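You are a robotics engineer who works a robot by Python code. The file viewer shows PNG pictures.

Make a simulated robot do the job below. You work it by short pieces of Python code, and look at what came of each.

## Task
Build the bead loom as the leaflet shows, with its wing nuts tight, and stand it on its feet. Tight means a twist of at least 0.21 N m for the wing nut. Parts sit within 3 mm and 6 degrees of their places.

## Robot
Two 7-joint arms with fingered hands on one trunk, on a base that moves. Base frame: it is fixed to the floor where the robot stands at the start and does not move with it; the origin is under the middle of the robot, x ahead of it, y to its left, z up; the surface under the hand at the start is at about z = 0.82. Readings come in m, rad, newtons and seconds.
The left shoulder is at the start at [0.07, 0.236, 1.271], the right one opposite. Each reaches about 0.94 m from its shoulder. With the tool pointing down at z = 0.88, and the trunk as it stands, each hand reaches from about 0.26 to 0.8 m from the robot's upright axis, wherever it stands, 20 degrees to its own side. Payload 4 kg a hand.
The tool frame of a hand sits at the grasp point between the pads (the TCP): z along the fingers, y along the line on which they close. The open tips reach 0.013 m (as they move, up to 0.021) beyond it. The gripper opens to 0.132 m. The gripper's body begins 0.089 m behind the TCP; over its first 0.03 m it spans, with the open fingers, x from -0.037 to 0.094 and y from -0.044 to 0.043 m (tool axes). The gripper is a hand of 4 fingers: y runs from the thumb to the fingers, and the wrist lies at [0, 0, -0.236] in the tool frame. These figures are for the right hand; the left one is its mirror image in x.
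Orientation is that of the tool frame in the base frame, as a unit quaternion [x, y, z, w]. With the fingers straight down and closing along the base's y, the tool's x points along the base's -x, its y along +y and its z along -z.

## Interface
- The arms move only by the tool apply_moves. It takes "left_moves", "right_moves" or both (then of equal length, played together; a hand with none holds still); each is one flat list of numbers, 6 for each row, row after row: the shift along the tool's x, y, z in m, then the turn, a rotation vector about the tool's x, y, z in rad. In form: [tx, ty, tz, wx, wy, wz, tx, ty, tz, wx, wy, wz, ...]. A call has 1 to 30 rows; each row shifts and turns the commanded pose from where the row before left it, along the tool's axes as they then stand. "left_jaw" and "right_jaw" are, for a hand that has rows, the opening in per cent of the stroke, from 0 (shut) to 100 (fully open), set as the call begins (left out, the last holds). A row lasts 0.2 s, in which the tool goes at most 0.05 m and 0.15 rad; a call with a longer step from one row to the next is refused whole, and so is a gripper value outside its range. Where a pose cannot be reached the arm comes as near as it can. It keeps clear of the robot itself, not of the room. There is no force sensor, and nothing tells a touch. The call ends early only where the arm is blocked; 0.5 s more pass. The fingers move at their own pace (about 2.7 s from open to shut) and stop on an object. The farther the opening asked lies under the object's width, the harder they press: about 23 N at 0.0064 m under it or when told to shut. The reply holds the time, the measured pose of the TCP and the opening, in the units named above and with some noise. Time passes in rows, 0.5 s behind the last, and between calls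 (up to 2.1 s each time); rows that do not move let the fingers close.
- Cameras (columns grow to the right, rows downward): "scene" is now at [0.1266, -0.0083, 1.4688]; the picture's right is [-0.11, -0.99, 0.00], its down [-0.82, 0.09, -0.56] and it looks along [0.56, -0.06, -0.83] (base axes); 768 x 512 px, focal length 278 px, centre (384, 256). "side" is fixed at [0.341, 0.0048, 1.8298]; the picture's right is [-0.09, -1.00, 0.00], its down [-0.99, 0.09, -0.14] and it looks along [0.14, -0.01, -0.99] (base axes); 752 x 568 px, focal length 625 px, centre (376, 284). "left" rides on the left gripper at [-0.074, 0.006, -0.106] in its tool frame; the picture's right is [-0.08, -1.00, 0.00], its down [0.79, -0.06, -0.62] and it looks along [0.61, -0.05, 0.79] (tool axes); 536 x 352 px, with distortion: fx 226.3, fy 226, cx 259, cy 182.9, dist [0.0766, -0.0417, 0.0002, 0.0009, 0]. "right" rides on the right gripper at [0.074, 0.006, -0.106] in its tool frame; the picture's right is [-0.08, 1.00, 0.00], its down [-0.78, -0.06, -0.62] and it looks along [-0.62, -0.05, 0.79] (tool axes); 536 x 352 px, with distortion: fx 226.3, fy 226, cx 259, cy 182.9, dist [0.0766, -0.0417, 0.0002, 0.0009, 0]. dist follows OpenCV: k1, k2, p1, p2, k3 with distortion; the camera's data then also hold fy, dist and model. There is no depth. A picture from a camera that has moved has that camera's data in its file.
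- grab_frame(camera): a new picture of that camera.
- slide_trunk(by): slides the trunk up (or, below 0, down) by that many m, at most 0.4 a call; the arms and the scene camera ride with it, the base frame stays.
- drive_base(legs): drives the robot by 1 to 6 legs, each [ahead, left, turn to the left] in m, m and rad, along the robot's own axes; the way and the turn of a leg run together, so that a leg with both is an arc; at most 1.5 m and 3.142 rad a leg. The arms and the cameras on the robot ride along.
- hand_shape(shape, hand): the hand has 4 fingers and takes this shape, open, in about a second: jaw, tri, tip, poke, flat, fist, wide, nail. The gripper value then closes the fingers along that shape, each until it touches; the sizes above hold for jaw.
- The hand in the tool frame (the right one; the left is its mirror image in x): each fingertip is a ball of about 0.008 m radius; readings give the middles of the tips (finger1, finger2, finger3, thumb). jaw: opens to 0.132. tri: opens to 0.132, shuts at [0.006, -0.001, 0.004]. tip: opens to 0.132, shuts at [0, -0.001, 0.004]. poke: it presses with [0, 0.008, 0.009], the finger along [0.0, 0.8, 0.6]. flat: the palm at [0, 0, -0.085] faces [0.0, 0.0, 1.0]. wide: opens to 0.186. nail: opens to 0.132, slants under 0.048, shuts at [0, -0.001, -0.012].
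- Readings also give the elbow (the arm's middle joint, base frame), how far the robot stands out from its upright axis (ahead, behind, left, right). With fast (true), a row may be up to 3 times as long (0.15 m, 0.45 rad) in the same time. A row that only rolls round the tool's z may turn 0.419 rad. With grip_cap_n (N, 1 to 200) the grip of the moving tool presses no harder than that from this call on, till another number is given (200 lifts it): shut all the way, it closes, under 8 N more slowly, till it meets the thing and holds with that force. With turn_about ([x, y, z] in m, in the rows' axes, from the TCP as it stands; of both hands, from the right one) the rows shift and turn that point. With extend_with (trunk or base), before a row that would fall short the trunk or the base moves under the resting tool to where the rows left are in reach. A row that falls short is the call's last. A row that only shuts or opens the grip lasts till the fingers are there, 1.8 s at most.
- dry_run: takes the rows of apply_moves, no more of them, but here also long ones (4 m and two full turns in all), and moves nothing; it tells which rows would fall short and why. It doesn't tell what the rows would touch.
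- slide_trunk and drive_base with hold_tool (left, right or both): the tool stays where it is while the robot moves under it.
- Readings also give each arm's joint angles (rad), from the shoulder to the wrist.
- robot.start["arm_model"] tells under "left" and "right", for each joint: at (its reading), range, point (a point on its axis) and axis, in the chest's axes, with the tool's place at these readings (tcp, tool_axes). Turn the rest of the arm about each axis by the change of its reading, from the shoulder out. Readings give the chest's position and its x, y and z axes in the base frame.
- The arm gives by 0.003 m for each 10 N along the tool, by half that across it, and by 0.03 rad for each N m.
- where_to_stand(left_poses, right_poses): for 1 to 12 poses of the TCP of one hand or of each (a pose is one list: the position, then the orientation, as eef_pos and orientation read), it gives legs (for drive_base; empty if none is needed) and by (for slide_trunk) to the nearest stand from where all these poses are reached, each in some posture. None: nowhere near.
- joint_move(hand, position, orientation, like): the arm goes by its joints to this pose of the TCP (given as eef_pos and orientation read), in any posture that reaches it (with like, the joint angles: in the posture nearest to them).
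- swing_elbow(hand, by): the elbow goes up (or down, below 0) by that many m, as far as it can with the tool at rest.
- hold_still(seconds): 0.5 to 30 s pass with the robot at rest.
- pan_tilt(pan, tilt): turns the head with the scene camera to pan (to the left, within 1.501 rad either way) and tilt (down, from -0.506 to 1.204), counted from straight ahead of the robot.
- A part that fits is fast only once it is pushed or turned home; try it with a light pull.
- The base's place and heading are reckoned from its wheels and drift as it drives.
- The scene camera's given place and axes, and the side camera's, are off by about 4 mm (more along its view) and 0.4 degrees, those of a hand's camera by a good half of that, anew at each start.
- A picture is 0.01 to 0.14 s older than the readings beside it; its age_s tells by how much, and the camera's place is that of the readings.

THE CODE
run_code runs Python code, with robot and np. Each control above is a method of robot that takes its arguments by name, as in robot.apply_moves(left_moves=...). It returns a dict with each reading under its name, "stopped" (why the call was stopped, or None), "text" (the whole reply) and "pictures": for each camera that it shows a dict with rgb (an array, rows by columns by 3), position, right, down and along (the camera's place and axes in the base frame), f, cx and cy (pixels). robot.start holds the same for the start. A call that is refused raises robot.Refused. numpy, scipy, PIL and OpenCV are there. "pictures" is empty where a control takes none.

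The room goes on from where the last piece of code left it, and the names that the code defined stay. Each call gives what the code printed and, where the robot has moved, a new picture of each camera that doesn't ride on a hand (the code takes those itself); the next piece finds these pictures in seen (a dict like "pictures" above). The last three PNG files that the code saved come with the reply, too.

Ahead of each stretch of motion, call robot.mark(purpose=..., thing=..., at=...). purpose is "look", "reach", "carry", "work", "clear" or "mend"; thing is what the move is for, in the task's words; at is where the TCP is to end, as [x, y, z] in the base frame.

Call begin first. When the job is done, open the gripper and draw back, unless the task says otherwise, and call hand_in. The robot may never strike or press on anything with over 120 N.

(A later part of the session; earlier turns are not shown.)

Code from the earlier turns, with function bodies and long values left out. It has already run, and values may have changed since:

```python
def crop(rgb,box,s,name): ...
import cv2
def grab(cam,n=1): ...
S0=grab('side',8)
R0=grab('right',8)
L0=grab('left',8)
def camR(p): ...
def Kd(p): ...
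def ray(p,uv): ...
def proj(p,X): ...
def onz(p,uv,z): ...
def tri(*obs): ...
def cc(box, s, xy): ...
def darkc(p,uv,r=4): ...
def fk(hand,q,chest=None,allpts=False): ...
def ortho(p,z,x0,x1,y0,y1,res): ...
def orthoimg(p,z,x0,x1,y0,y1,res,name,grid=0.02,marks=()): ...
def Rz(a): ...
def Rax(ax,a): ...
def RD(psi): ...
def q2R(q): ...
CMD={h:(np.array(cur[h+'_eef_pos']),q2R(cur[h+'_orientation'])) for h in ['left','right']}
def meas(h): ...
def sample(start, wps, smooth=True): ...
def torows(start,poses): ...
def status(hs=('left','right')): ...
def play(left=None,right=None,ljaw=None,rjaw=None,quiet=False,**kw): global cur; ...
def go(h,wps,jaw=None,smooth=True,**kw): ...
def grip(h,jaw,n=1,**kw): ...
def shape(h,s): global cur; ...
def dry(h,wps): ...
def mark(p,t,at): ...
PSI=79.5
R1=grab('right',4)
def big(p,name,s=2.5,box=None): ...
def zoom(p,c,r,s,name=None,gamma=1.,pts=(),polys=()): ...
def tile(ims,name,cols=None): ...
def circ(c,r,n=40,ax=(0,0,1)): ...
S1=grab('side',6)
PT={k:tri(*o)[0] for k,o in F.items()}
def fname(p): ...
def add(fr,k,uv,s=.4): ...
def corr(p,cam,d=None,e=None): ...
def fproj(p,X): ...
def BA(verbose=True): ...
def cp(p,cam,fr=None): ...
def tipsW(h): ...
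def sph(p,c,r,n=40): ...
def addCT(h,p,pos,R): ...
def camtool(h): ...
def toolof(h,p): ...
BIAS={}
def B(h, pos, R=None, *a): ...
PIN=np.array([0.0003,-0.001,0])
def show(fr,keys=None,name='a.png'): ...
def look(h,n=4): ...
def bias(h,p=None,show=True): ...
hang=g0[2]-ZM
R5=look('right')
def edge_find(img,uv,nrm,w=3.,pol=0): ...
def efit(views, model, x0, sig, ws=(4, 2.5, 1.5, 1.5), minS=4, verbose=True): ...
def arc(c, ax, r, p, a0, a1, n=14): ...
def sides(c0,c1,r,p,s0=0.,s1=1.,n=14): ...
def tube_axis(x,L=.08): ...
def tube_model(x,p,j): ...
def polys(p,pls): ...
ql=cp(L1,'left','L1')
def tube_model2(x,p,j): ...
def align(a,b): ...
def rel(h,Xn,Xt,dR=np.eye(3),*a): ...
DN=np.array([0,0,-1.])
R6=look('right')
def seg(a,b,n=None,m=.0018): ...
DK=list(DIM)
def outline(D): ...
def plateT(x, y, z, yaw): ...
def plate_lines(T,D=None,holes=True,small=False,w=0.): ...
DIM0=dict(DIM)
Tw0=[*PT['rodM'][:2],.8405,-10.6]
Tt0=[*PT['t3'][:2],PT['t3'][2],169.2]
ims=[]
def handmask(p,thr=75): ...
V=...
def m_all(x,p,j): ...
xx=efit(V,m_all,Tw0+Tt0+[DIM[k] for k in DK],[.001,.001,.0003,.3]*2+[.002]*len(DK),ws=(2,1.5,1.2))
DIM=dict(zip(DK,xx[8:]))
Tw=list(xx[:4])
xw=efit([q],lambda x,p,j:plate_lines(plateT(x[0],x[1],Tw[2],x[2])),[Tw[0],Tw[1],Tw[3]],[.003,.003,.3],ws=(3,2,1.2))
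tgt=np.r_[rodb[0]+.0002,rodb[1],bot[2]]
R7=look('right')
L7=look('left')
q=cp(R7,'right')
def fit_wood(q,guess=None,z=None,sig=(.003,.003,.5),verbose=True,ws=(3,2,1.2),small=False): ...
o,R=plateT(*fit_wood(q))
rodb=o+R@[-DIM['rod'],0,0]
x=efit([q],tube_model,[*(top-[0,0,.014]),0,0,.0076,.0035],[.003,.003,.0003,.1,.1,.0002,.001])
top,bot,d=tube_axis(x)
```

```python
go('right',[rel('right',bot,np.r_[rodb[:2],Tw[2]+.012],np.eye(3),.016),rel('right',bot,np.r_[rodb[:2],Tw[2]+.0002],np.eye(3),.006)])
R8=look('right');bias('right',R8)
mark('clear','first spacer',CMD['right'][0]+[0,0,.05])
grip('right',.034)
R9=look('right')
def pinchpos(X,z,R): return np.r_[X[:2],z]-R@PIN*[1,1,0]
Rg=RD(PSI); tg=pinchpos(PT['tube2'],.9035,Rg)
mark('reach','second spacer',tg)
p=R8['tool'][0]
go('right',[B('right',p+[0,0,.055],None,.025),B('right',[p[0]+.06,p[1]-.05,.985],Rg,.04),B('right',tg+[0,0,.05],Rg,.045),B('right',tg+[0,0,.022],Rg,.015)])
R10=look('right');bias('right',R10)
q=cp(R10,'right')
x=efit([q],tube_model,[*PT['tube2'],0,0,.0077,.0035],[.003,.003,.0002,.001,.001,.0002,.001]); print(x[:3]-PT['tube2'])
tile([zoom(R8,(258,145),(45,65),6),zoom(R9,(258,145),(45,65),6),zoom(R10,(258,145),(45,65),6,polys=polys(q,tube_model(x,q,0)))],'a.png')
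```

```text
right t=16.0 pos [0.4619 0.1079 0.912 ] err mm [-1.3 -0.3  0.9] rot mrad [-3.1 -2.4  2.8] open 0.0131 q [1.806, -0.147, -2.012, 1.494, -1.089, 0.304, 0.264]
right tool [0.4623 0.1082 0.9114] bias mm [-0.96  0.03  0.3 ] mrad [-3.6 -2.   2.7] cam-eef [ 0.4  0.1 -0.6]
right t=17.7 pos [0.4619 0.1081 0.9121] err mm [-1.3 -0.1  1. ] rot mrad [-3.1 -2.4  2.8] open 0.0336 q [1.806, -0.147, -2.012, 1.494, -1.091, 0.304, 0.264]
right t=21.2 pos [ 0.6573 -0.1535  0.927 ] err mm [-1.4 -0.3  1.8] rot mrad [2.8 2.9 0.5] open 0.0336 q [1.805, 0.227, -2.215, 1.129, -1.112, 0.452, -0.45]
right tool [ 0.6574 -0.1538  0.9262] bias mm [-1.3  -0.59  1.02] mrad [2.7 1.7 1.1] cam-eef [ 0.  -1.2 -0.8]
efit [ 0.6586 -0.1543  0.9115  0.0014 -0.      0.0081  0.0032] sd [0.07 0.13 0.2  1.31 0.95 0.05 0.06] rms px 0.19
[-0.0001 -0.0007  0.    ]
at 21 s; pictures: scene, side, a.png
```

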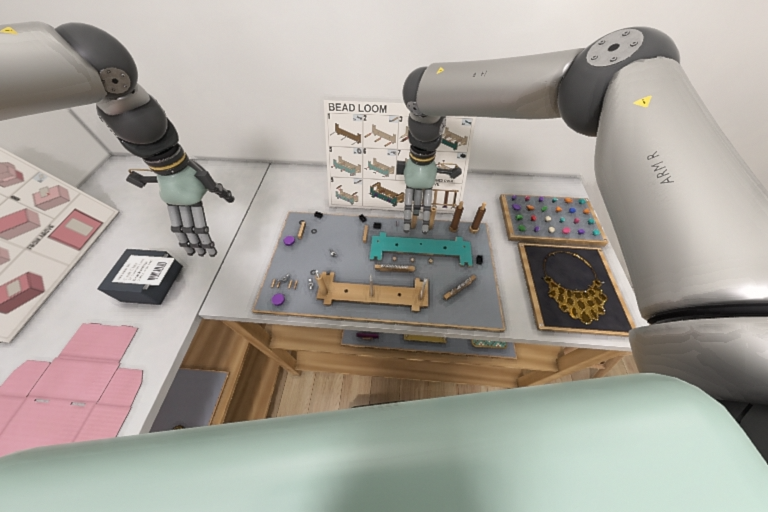

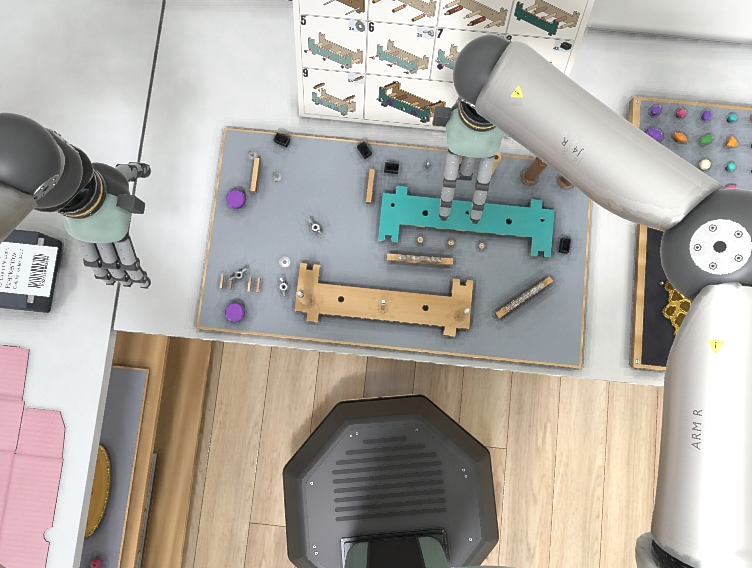

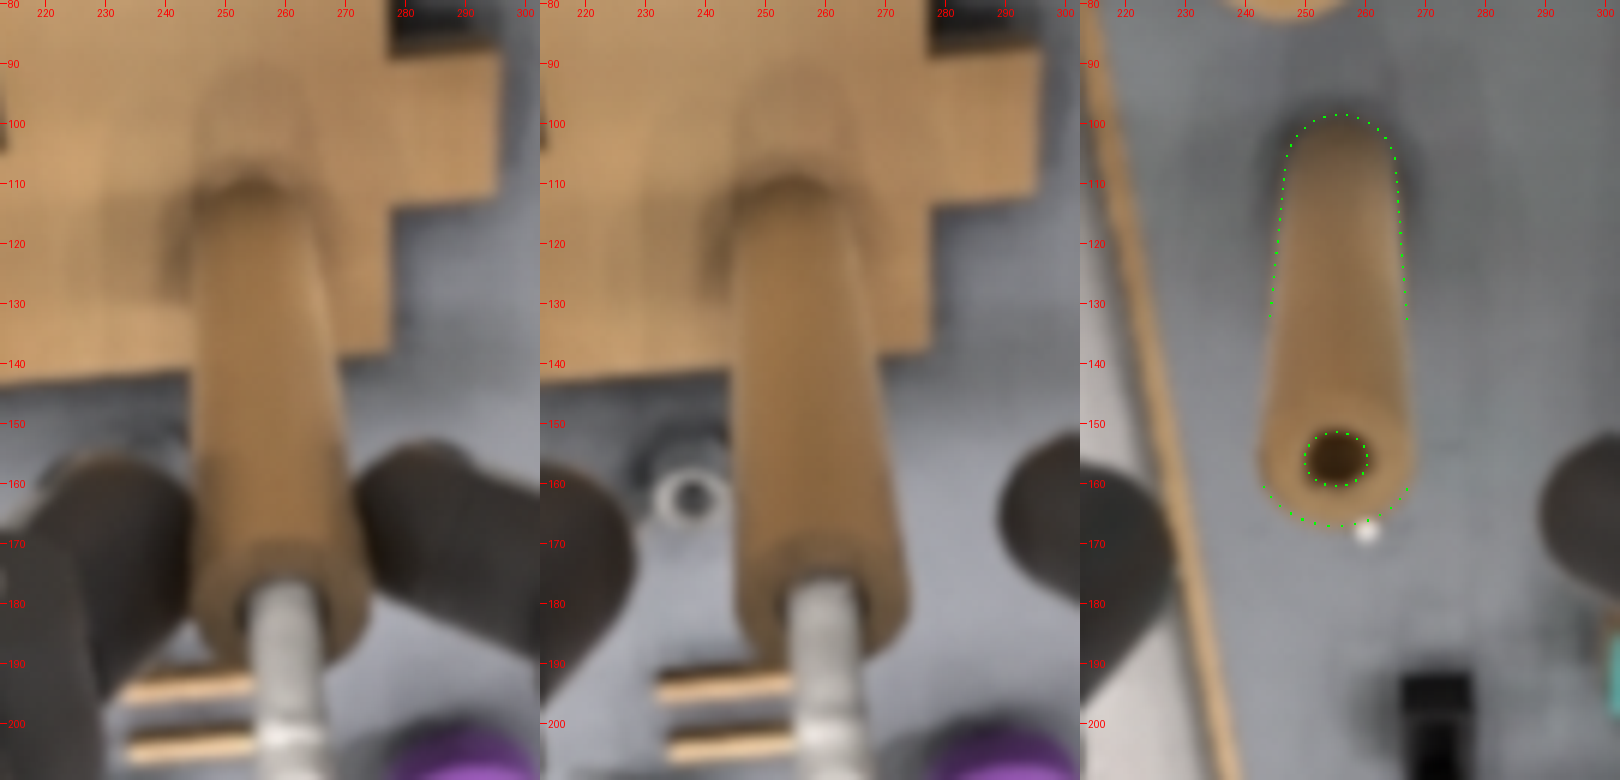

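```python
def intool(p,X): t,R=p['tool']; return R.T@(np.array(X)-t)
# apparent axis of the held spacer in the tool frame
top7=intool(R7,[0.462,0.1079,1.0093]); d7=R7['tool'][1].T@np.array([0,0,-1.]); PINA=top7+d7*(0-top7[2])/d7[2]; print(top7,d7,PINA)
PIN=np.array([PINA[0],PINA[1],0.]); 
def RT(psi,t=-.04): return RD(psi)@align([0,t,1],[0,0,1])
Rg=RT(PSI); print(Rg@np.array([0,-.04,1]))
def pick_tube(xy,name,rod_i):
    global hang,Ra,Rb
    tg=pinchpos(xy,.9035,Rg)
    mark('reach',name,tg)
    go('right',[B('right',tg,Rg,.008)],jaw=.028)
    grip('right',0,grip_cap_n=10)
    Ra=look('right');bias('right',Ra)
    g0=Ra['tool'][0].copy(); hang=g0[2]-.8315
    o,R=plateT(*Tw); rod=o+R@[rod_i*DIM['rod'],0,0]
    tg=pinchpos(rod,.9411+hang+.006,Rg)
    mark('carry',name,np.r_[tg[:2],g0[2]+.0095])
    dirv=np.r_[(tg-g0)[:2],0];dirv/=np.linalg.norm(dirv)
    go('right',[B('right',g0+[0,0,.03],None,.015),B('right',np.r_[(g0+dirv*.06)[:2],tg[2]+.005],None,.04),B('right',tg-dirv*.04+[0,0,.02],None,.04),B('right',tg+[0,0,.014],None,.02),B('right',tg,None,.007)])
    Rb=look('right');bias('right',Rb)
def gauge_tube(p,rod_i,name='a.png'):
    global top,bot,d,rodb,x
    q=cp(p,'right'); q['mask']=handmask(q)
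    o,R=plateT(*fit_wood(q)); rodb=o+R@[rod_i*DIM['rod'],0,0]
    t,Rt=p['tool']; top0=t+Rt@PIN+[0,0,.08-hang]
    q2=dict(q);del q2['mask']
    x=efit([q2],tube_model,[*top0,0,0,.0077,.0035],[.003,.003,.0003,.1,.1,.0002,.001]); top,bot,d=tube_axis(x); print('rod',rodb,'top',top,'bot',bot,'dir',d,'off mm',(bot-rodb)[:2]*1e3)
    zoom(p,(255,100),(70,100),6,name,polys=polys(q,plate_lines((o,R))+tube_model(x,q,0)+sides(rodb,rodb+[0,0,.1],.0025,q)))
pick_tube(x[:2],'second spacer',0)
gauge_tube(Rb,0)
```

```text
[ 0.0001  0.0011 -0.0102] [ 0.0075 -0.0435  0.999 ] [0.0002 0.0007 0.    ]
[ 0.      0.     -1.0008]
right t=22.9 pos [ 0.6584 -0.1539  0.9033] err mm [-2.2 -0.2  0.8] rot mrad [-2.6 -1.8 -0.3] open 0.0274 q [1.737, 0.192, -2.192, 1.021, -1.154, 0.464, -0.52]
right t=24.6 pos [ 0.6584 -0.1537  0.9033] err mm [-2.2 -0.   0.8] rot mrad [-2.6 -1.8 -0.3] open 0.013 q [1.737, 0.192, -2.192, 1.021, -1.154, 0.464, -0.52]
right tool [ 0.6593 -0.1538  0.9034] bias mm [-1.29 -0.16  0.91] mrad [-1.9 -2.3 -0.9] cam-eef [ 1.7 -0.3  0.6]
right t=28.3 pos [ 0.4389 -0.0086  1.0165] err mm [-1.9  1.7 -1.6] rot mrad [-2.6 -1.8 -0.3] open 0.0129 q [2.009, 0.225, -1.883, 1.92, -1.22, 0.361, 0.3]
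right tool [ 0.4393 -0.0098  1.018 ] bias mm [-1.53  0.49 -0.08] mrad [-3.7 -1.9 -0.5] cam-eef [ 0.5 -1.6  2.1]
efit [  0.4385  -0.0125 -10.8258] sd [ 0.07  0.18 73.78] rms px 0.15
efit [ 0.4377 -0.0111  1.0261  0.0071  0.0049  0.0086  0.0034] sd [0.08 0.24 0.31 2.17 2.91 0.08 0.06] rms px 0.37
rod [ 0.4385 -0.0125  0.8411] top [ 0.4377 -0.0111  1.0261] bot [ 0.4382 -0.0107  0.9461] dir [ 0.0071  0.0049 -1.    ] off mm [-0.3303  1.7042]
at 28 s; pictures: scene, side, a.png
```

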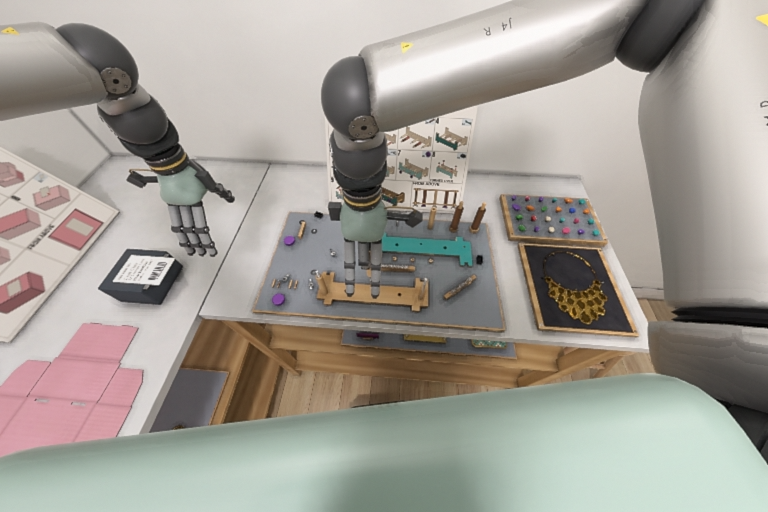

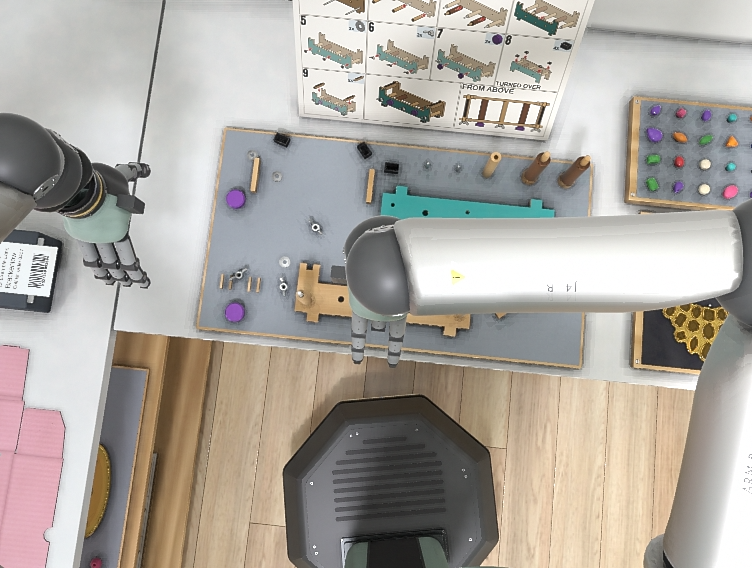

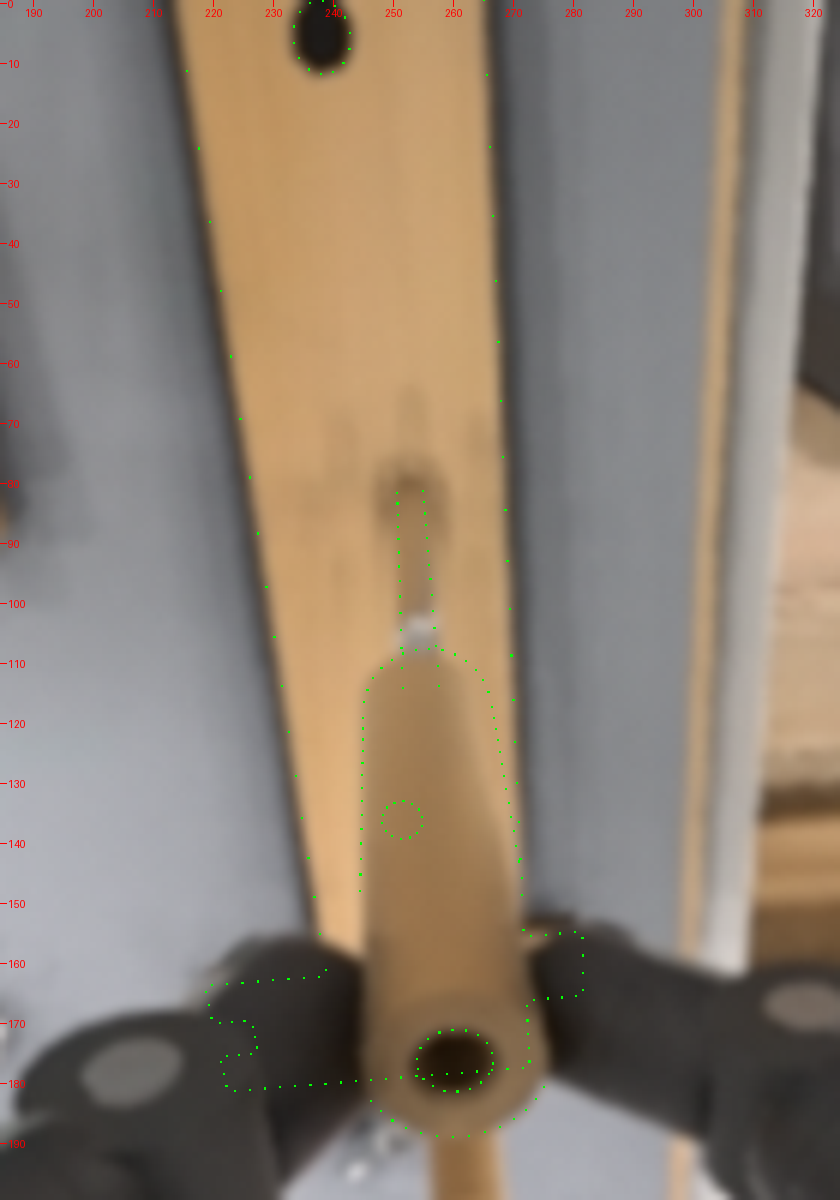

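```python
q=cp(Rb,'right'); t,Rt=Rb['tool']; top0=t+Rt@PIN+[0,0,.08-hang]
def tube_model3(x,p,j):
    top,bot,d=tube_axis(x); r=x[5]; s=sides(top,bot,r,p,.38,.97)
    s.sort(key=lambda a:fproj(p,a)[:,0].mean())
    return [arc(top,d,r,p,115,245),arc(top,d,x[6],p,0,340,18),arc(bot,d,r,p,-75,75),s[0]]
x=efit([q],tube_model3,[*top0,0,0,.0077,.0035],[.003,.003,.0003,.1,.1,.00003,.001],ws=(3,1.5,1.2),minS=2); top,bot,d=tube_axis(x); print('rod',rodb,'top',top,'bot',bot,'dir',d,'off mm',(bot-rodb)[:2]*1e3)
Lb=look('left');Cb=grab('scene',6); ql['rgb']=Lb['rgb']; qc=cp(Cb,'scene')
tile([zoom(Rb,(258,140),(30,55),9,polys=polys(q,tube_model(x,q,0))),zoom(Lb,proj(ql,bot),(30,55),9,polys=polys(ql,tube_model2(x,ql,1)),pts=[proj(ql,PT['rodM'])]),zoom(Cb,proj(qc,bot),(20,35),14,polys=polys(qc,tube_model2(x,qc,1)),pts=[proj(qc,PT['rodM'])])],'a.png')
```

```text
efit [ 0.4378 -0.0111  1.0266  0.0175 -0.0053  0.0077  0.0034] sd [0.12 0.46 0.61 1.68 3.57 0.06 0.07] rms px 0.25
rod [ 0.4385 -0.0125  0.8411] top [ 0.4378 -0.0111  1.0266] bot [ 0.4392 -0.0115  0.9466] dir [ 0.0175 -0.0053 -0.9998] off mm [0.6699 0.9552]
at 28 s; pictures: a.png
```

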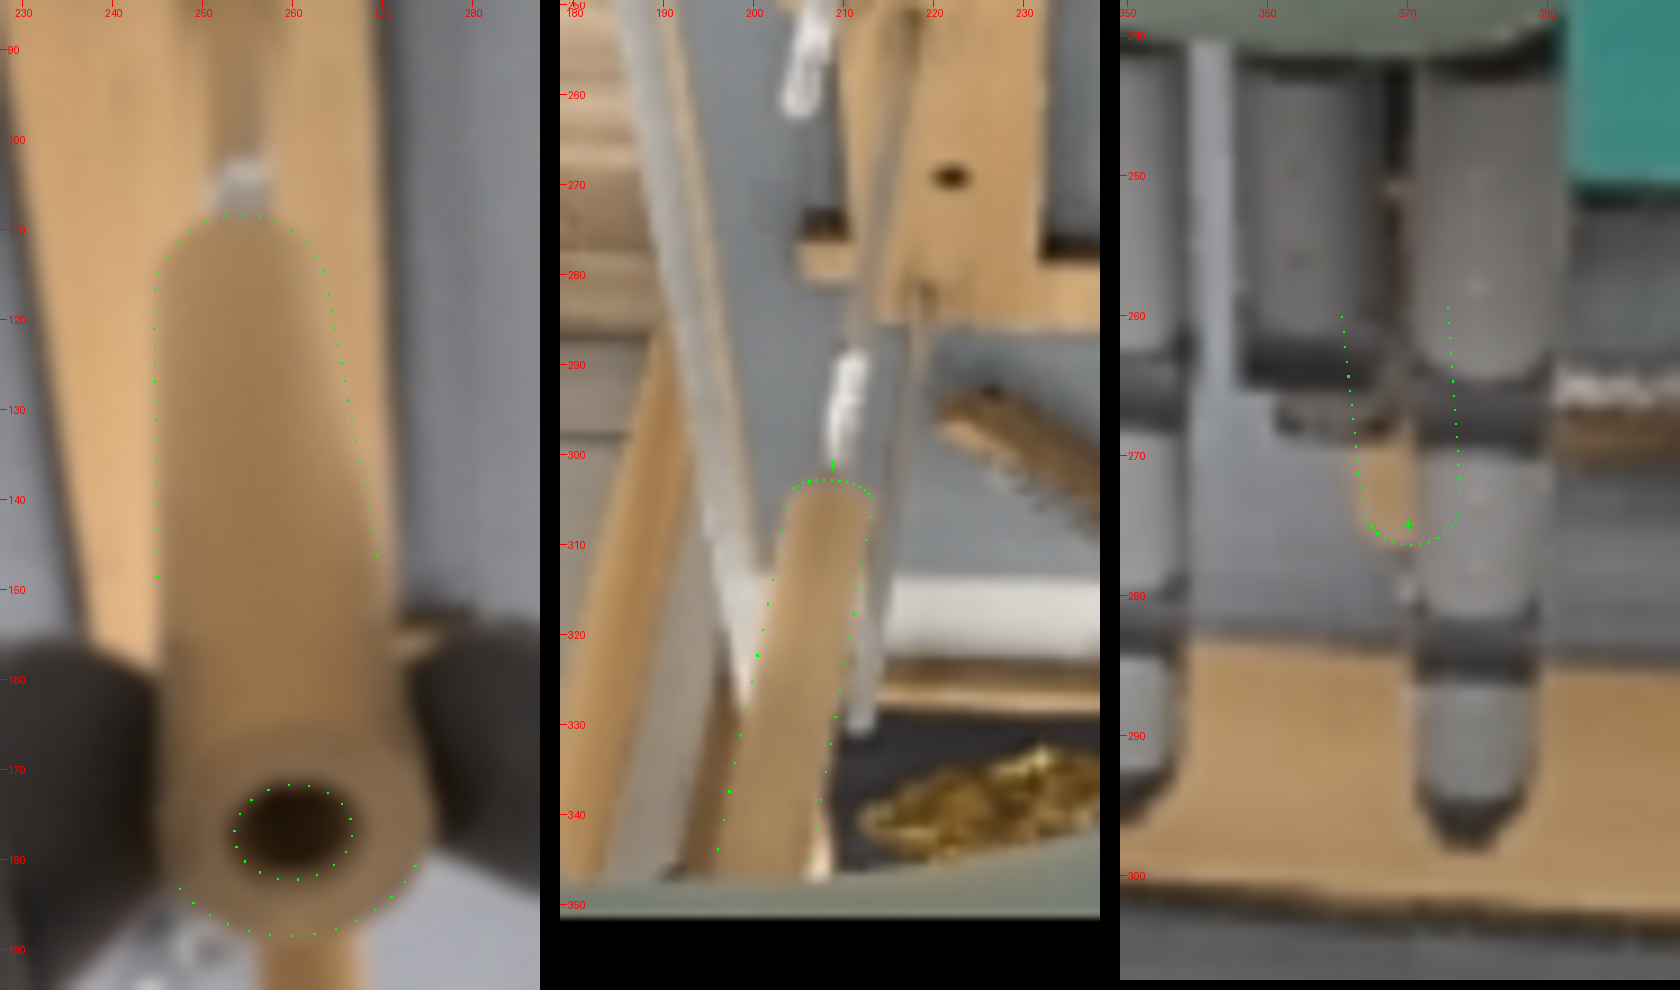

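```python
def thread_tube(pref,name,off=(0,0)):
    global Rc,Rd
    dR=align(d,DN); tgt=np.r_[rodb[:2]+off,bot[2]-.002]
    w0=rel('right',bot,tgt,dR,.003,.02); w1=rel('right',bot,np.r_[tgt[:2],.9411-.011],dR,.004); wf=rel('right',bot,np.r_[tgt[:2],Tw[2]+.012],dR,.016); wg=rel('right',bot,np.r_[tgt[:2],Tw[2]+.0002],dR,.006)
    go('right',[w0,w1],smooth=False)
    Rc=look('right');bias('right',Rc)
    u0=darkc(pref,fproj(cp(pref,'right'),top)[0],9);u1=darkc(Rc,u0,9); print('top hole',u0,u1)
    if np.abs(u1-u0).max()>3:
        zoom(Rc,(258,140),(45,65),8,'a.png'); raise RuntimeError('spacer shifted')
    go('right',[wf,wg]); Rd=look('right');bias('right',Rd)
    mark('clear',name,CMD['right'][0]+[0,0,.05]); grip('right',.034)
def next_pick(X,z,name,R,hover=.022,jaw=None,zc=.985):
    tg=pinchpos(X,z,R); mark('reach',name,tg); p=CMD['right'][0]+BIAS['right'][0]
    dirv=np.r_[(tg-p)[:2],0];dirv/=np.linalg.norm(dirv)
    go('right',[B('right',np.r_[p[:2],zc-.018],None,.025),B('right',np.r_[(p+dirv*.07)[:2],zc],R,.04),B('right',np.r_[tg[:2],max(tg[2]+hover+.025,zc-.03)],R,.045),B('right',tg+[0,0,hover],R,.015)],jaw=jaw)
    p=look('right');bias('right',p); return p
thread_tube(Rb,'second spacer',(.0002,.0001))
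R10=next_pick(PT['tube3'],.9035,'third spacer',Rg)
q=cp(R10,'right')
x=efit([q],tube_model,[*PT['tube3'],0,0,.0077,.0035],[.003,.003,.0002,.001,.001,.0002,.001]); print(x[:3]-PT['tube3'])
tile([zoom(Rc,(258,145),(45,65),6),zoom(Rd,(258,145),(45,65),6),zoom(R10,(258,145),(45,65),6,polys=polys(q,tube_model(x,q,0)))],'a.png'); big(R10,'r.png',2)
```

```text
right t=29.8 pos [ 0.4386 -0.0114  1.002 ] err mm [-3.   0.2  0.4] rot mrad [-0.7 -2.9 -0.4] open 0.0129 q [1.976, 0.232, -1.901, 1.909, -1.203, 0.342, 0.283]
right tool [ 0.4398 -0.0113  1.002 ] bias mm [-1.79  0.27  0.44] mrad [-0.5 -2.2 -0.1] cam-eef [ 1.9  0.7 -0.2]
top hole [259.9651 176.6171] [260.0568 176.627 ]
right t=31.7 pos [ 0.4393 -0.0109  0.9123] err mm [-2.3  0.7 -0.5] rot mrad [-0.7 -2.9 -0.4] open 0.0125 q [1.817, 0.188, -2.016, 1.854, -1.108, 0.175, 0.257]
right tool [ 0.4398 -0.011   0.9124] bias mm [-1.83  0.55 -0.36] mrad [-0.1 -2.6 -0.1] cam-eef [ 0.6  0.2 -0.9]
right t=33.3 pos [ 0.4394 -0.011   0.9125] err mm [-2.2  0.6 -0.3] rot mrad [ 2.1 -3.2 -0.5] open 0.0346 q [1.819, 0.188, -2.016, 1.854, -1.107, 0.173, 0.257]
right t=36.2 pos [ 0.6511 -0.2033  0.9272] err mm [-1.  -0.2  1.3] rot mrad [-5.   0.4 -3.7] open 0.0346 q [1.817, 0.304, -2.246, 1.136, -1.131, 0.487, -0.534]
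right tool [ 0.6509 -0.2032  0.9265] bias mm [-1.18 -0.05  0.65] mrad [-5.2 -0.4 -1.5] cam-eef [ 0.  -0.  -1.2]
efit [ 0.6489 -0.204   0.9115  0.0001 -0.0003  0.0082  0.0034] sd [0.06 0.13 0.2  0.85 0.99 0.05 0.06] rms px 0.18
[-0.0006 -0.0014  0.    ]
at 36 s; pictures: scene, side, a.png, r.png
```

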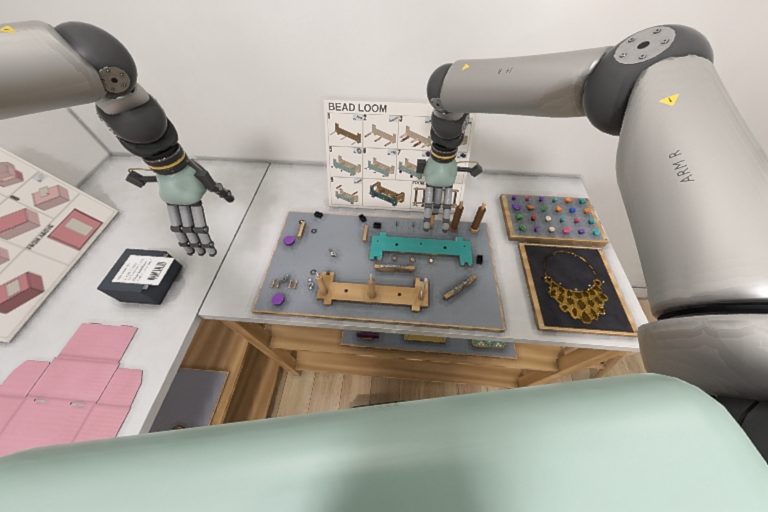

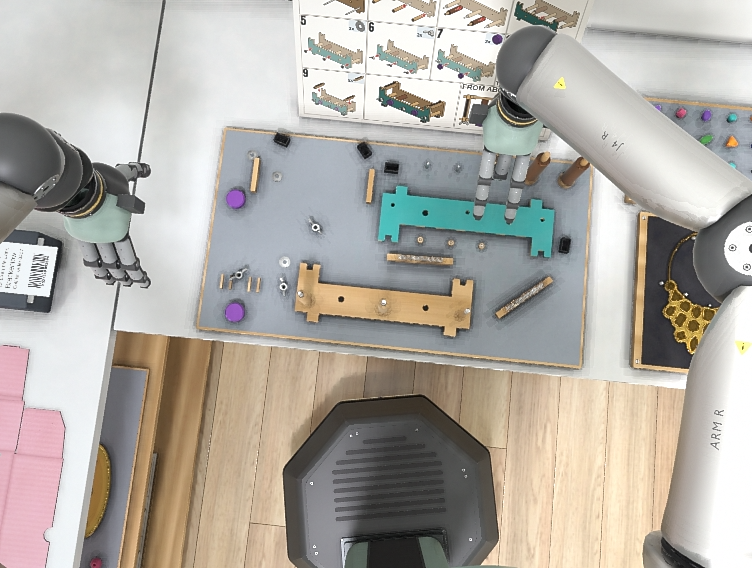

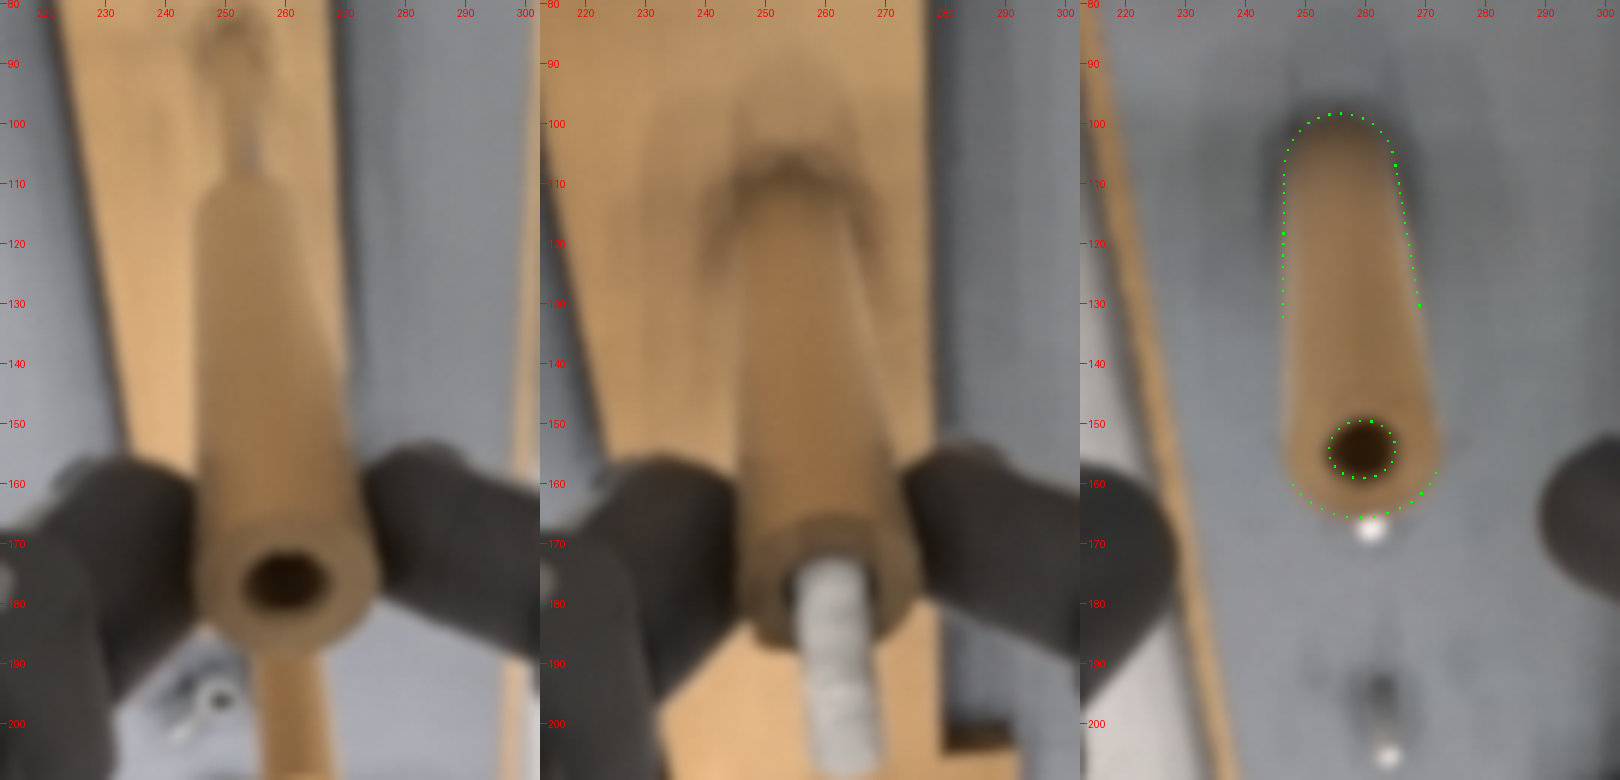

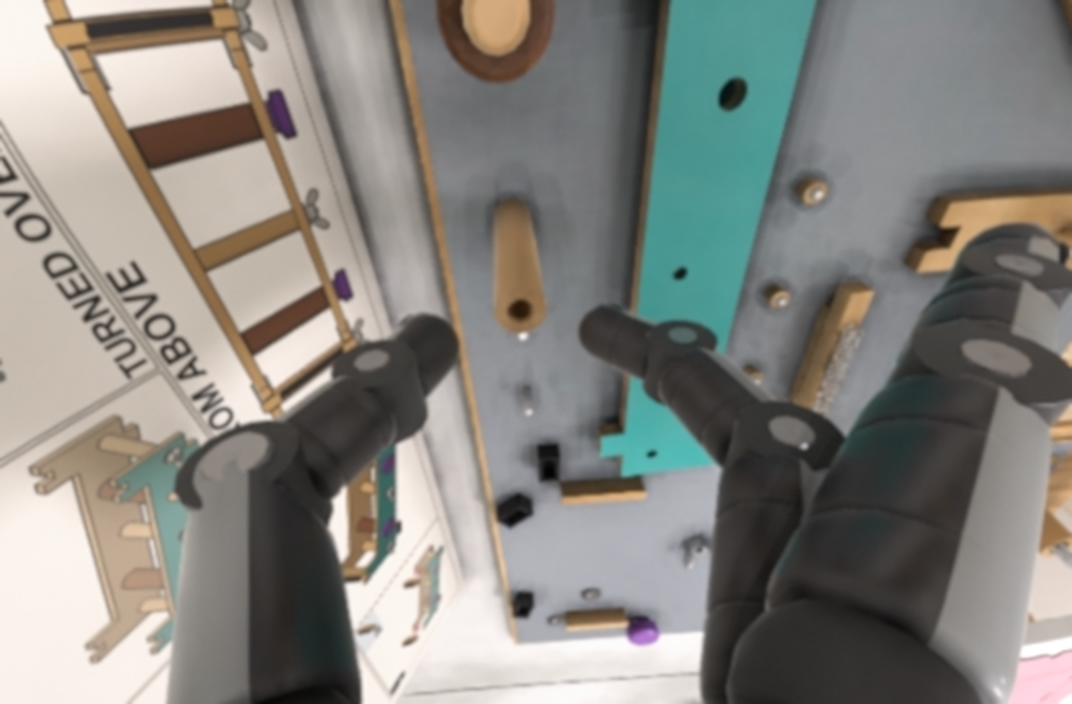

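```python
def gauge_tube(p,rod_i,name='a.png'):
    global top,bot,d,rodb,x
    q=cp(p,'right'); q['mask']=handmask(q)
    o,R=plateT(*fit_wood(q)); rodb=o+R@[rod_i*DIM['rod'],0,0]
    t,Rt=p['tool']; top0=t+Rt@PIN+[0,0,.08-hang]
    q2=dict(q);del q2['mask']
    x=efit([q2],tube_model3,[*top0,0,0,.0077,.0035],[.003,.003,.0003,.1,.1,.00003,.001],ws=(3,1.5,1.2),minS=2); top,bot,d=tube_axis(x); print('rod',rodb,'top',top,'bot',bot,'dir',d,'off mm',(bot-rodb)[:2]*1e3)
    zoom(p,(255,100),(70,100),6,name,polys=polys(q,plate_lines((o,R))+tube_model(x,q,0)+sides(rodb,rodb+[0,0,.1],.0025,q)))
pick_tube(x[:2],'third spacer',1)
gauge_tube(Rb,1)
```

```text
right t=37.5 pos [ 0.6502 -0.2043  0.9036] err mm [-0.6 -0.4  0.8] rot mrad [-0.7 -0.6 -4.5] open 0.0281 q [1.758, 0.318, -2.196, 1.11, -1.143, 0.436, -0.565]
right t=39.2 pos [ 0.6502 -0.2043  0.9037] err mm [-0.6 -0.4  0.9] rot mrad [-0.7 -0.6 -4.5] open 0.0147 q [1.758, 0.318, -2.196, 1.11, -1.143, 0.436, -0.565]
right tool [ 0.6502 -0.2041  0.9037] bias mm [-0.62 -0.22  0.81] mrad [ 0.2 -0.1 -2.6] cam-eef [ 1.1 -0.2  0.3]
right t=42.4 pos [ 0.4168 -0.1306  1.0195] err mm [-0.7 -0.4  1.1] rot mrad [-0.4  2.2 -1.7] open 0.0146 q [2.101, 0.567, -1.991, 2.19, -1.204, 0.328, 0.197]
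right tool [ 0.4162 -0.1303  1.0194] bias mm [-1.31 -0.04  0.91] mrad [ 0.7  1.2 -1.4] cam-eef [-1.   0.4  0.2]
efit [  0.4388  -0.0126 -10.8158] sd [ 0.07  0.06 36.79] rms px 0.16
efit [ 0.4169 -0.1305  1.0275 -0.0249  0.0059  0.0077  0.0034] sd [0.1  0.32 0.4  2.13 3.02 0.03 0.07] rms px 0.24
rod [ 0.4159 -0.1325  0.8411] top [ 0.4169 -0.1305  1.0275] bot [ 0.4149 -0.1301  0.9475] dir [-0.0249  0.0059 -0.9997] off mm [-0.9804  2.4696]
at 42 s; pictures: scene, side, a.png
```

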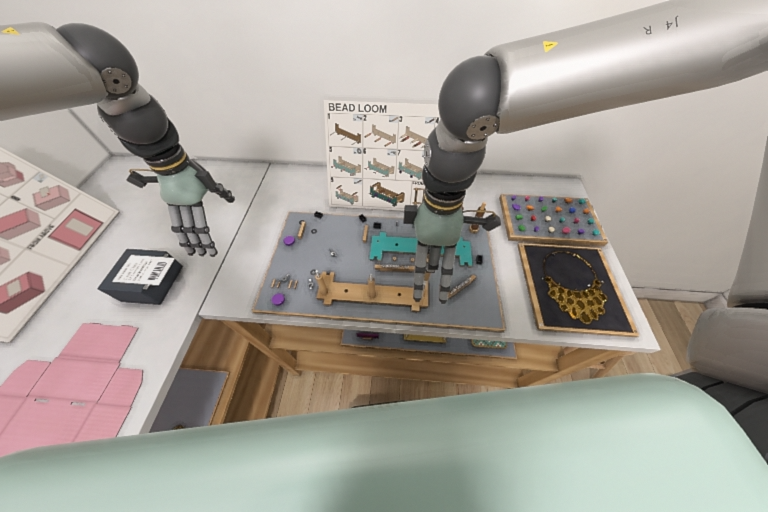

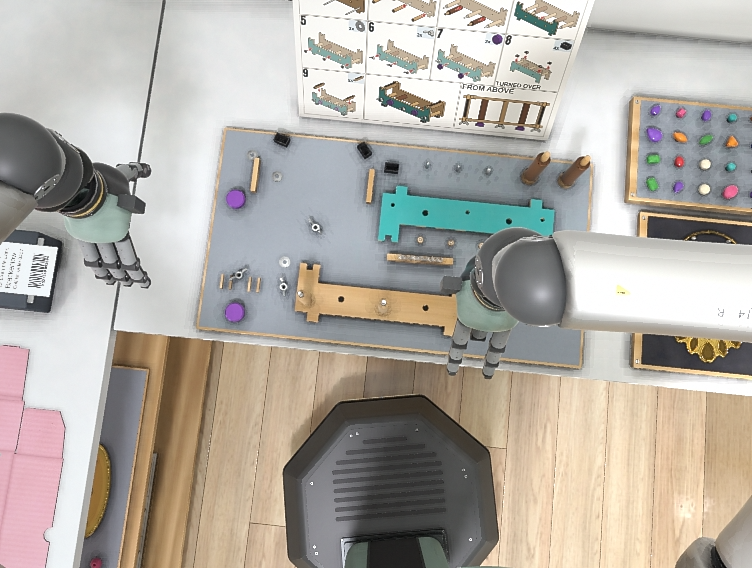

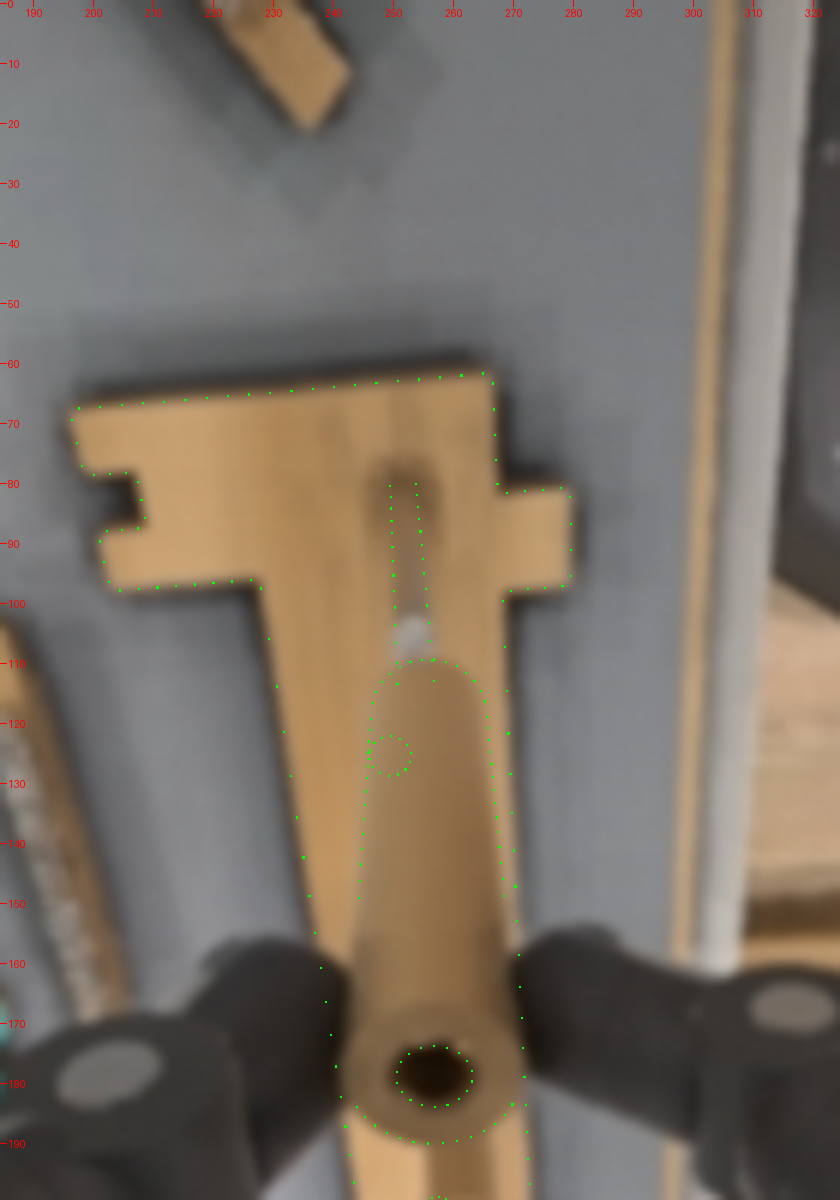

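```python
def sideq(n=4):
    q=cp(grab('side',n),'side'); return q
qs=sideq(); 
def boxmask(*boxes):
    def m(e):
        o=np.ones(len(e))
        for b in boxes: o[(e[:,0]>b[0])&(e[:,0]<b[2])&(e[:,1]>b[1])&(e[:,1]<b[3])]=0
        return o
    return m
qs['mask']=boxmask((440,200,760,400)); print(fit_wood(qs),Tw)
q1=cp(S1,'side'); q1['mask']=qs['mask']; print(fit_wood(q1))
thread_tube(Rb,'third spacer',(0,.0002))
Rr=RT(PSI,-.02)
R11=next_pick(PT['rol1'],.905,'first roller',Rr,hover=.045,jaw=.04,zc=1.0)
q=cp(R11,'right')
tile([zoom(Rc,(258,145),(45,65),6),zoom(Rd,(258,145),(45,65),6),zoom(R11,(258,145),(45,65),6,pts=[proj(q,PT['rol1'])])],'a.png'); big(R11,'r.png',2)
```

```text
efit [  0.4389  -0.0114 -10.6938] sd [ 0.08  0.09 55.18] rms px 0.14
[np.float64(0.4388630648147709), np.float64(-0.011428554827009062), np.float64(0.8411001245649848), np.float64(-10.693784011686533)] [np.float64(0.4388557193454185), np.float64(-0.010549739572333173), np.float64(0.8411001245649848), np.float64(-10.692268404488372)]
efit [  0.4389  -0.0106 -10.635 ] sd [ 0.08  0.09 55.22] rms px 0.15
[np.float64(0.43888615479362275), np.float64(-0.010619433792832674), np.float64(0.8411001245649848), np.float64(-10.634964281963741)]
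right t=44.0 pos [ 0.4152 -0.1326  1.0013] err mm [-1.5 -0.5  0.2] rot mrad [ 3.2  1.7 -1.7] open 0.0143 q [2.07, 0.567, -2.007, 2.21, -1.192, 0.255, 0.211]
right tool [ 0.4152 -0.1326  1.0015] bias mm [-1.53 -0.51  0.4 ] mrad [ 1.5  1.8 -2.4] cam-eef [-0.2 -0.4  0.2]
top hole [256.7188 178.5282] [257.7478 178.0772]
right t=46.7 pos [ 0.4162 -0.1325  0.9132] err mm [-0.5 -0.4  0.9] rot mrad [ 4.7  3.  -1.7] open 0.0142 q [1.885, 0.52, -2.112, 2.143, -1.1, 0.042, 0.171]
right tool [ 0.4165 -0.1319  0.9135] bias mm [-0.26  0.21  1.24] mrad [ 3.   1.  -1.9] cam-eef [1.6 1.8 1.2]
right t=48.1 pos [ 0.4164 -0.1328  0.9132] err mm [-0.3 -0.7  0.9] rot mrad [ 3.2  1.7 -1.7] open 0.0345 q [1.885, 0.52, -2.114, 2.143, -1.1, 0.042, 0.169]
right t=51.3 pos [ 0.6364 -0.271   0.9495] err mm [-1.5  0.6  0.7] rot mrad [-4.9 -3.3  1. ] open 0.0397 q [1.89, 0.482, -2.243, 1.267, -1.161, 0.429, -0.613]
right tool [ 0.637  -0.2717  0.95  ] bias mm [-0.89 -0.11  1.27] mrad [-3.4 -2.3  0.5] cam-eef [ 1.3 -1.3  1.3]
at 51 s; pictures: scene, side, a.png, r.png
```

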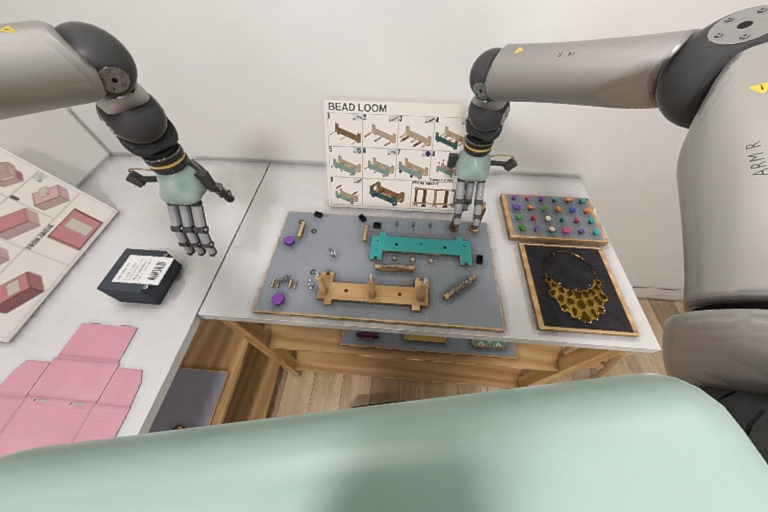

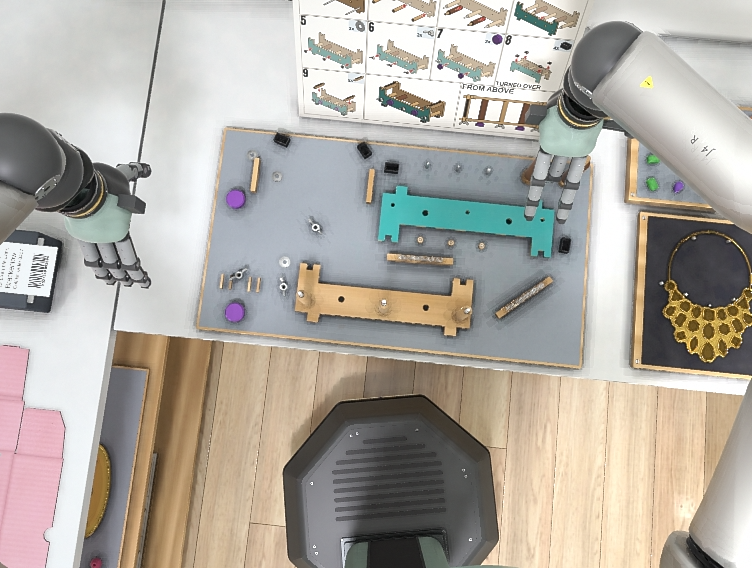

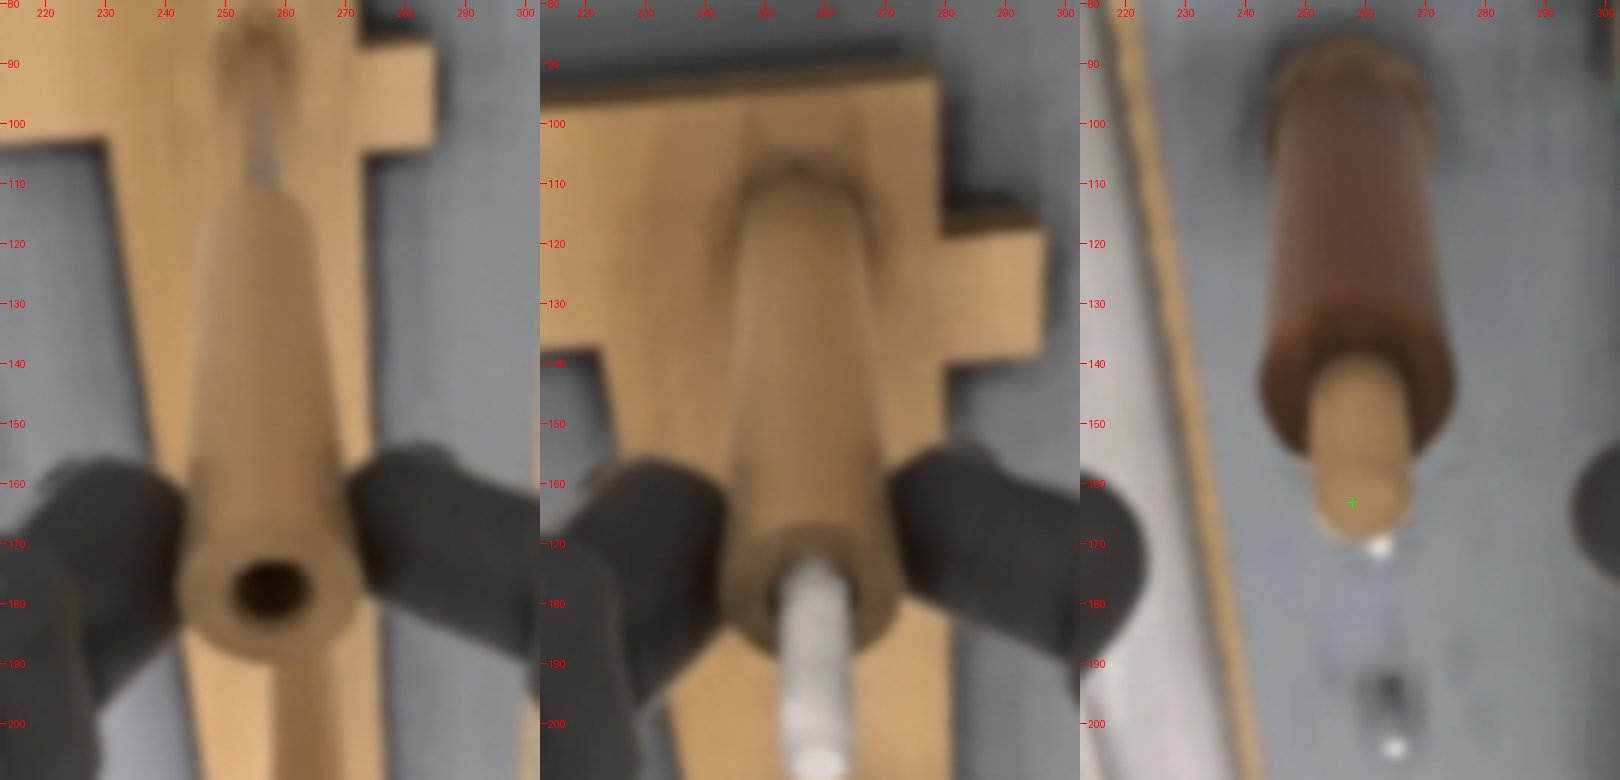

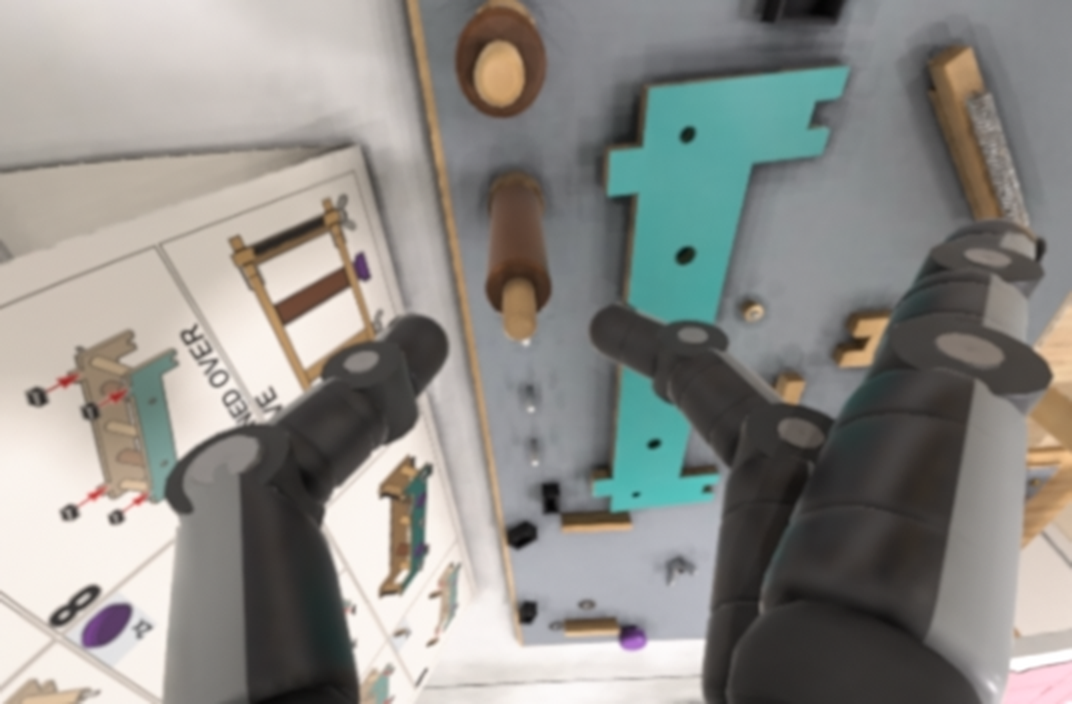

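```python
def roller_lines(c,dv,p,rb,rp,hb,hp,full=True):
    # c: centre of the body's top, dv: unit vector pointing down its axis
    bot=c+dv*hb; pt=c-dv*hp
    out=[arc(pt,dv,rp,p,105,255,10)]+sides(pt,c,rp,p,.1,.9,8)+[arc(c,dv,rb,p,100,140,5),arc(c,dv,rb,p,220,260,5)]+sides(c,bot,rb,p,.05 if full else .4,.95,14)+[arc(bot,dv,rb,p,-70,70)]
    return out
V=[cp(R11,'right'),cp(S0,'side'),cp(R0,'right','R0')]
def m_rol(x,p,j):
    o=x[7:9] if j==0 else (0,0)
    return roller_lines(np.array([x[0]+o[0],x[1]+o[1],x[2]]),DN,p,x[3],x[4],x[5],x[6])
x=efit(V,m_rol,[*PT['rol1'][:2],.919,.011,.0042,.079,.024,0,0],[.003,.003,.004,.002,.001,.003,.004,.001,.001],minS=2)
xr=x
tile([zoom(p,fproj(p,np.r_[x[:2],.89])[0],(28,50),9,polys=polys(p,m_rol(x,p,j))) for j,p in enumerate(V)],'a.png')
```

```text
efit [ 0.6365 -0.2715  0.9215  0.0105  0.0051  0.0967  0.0204 -0.0005 -0.0004] sd [0.18 0.12 0.42 0.06 0.06 0.73 0.33 0.16 0.3 ] rms px 0.43
at 51 s; pictures: a.png
```

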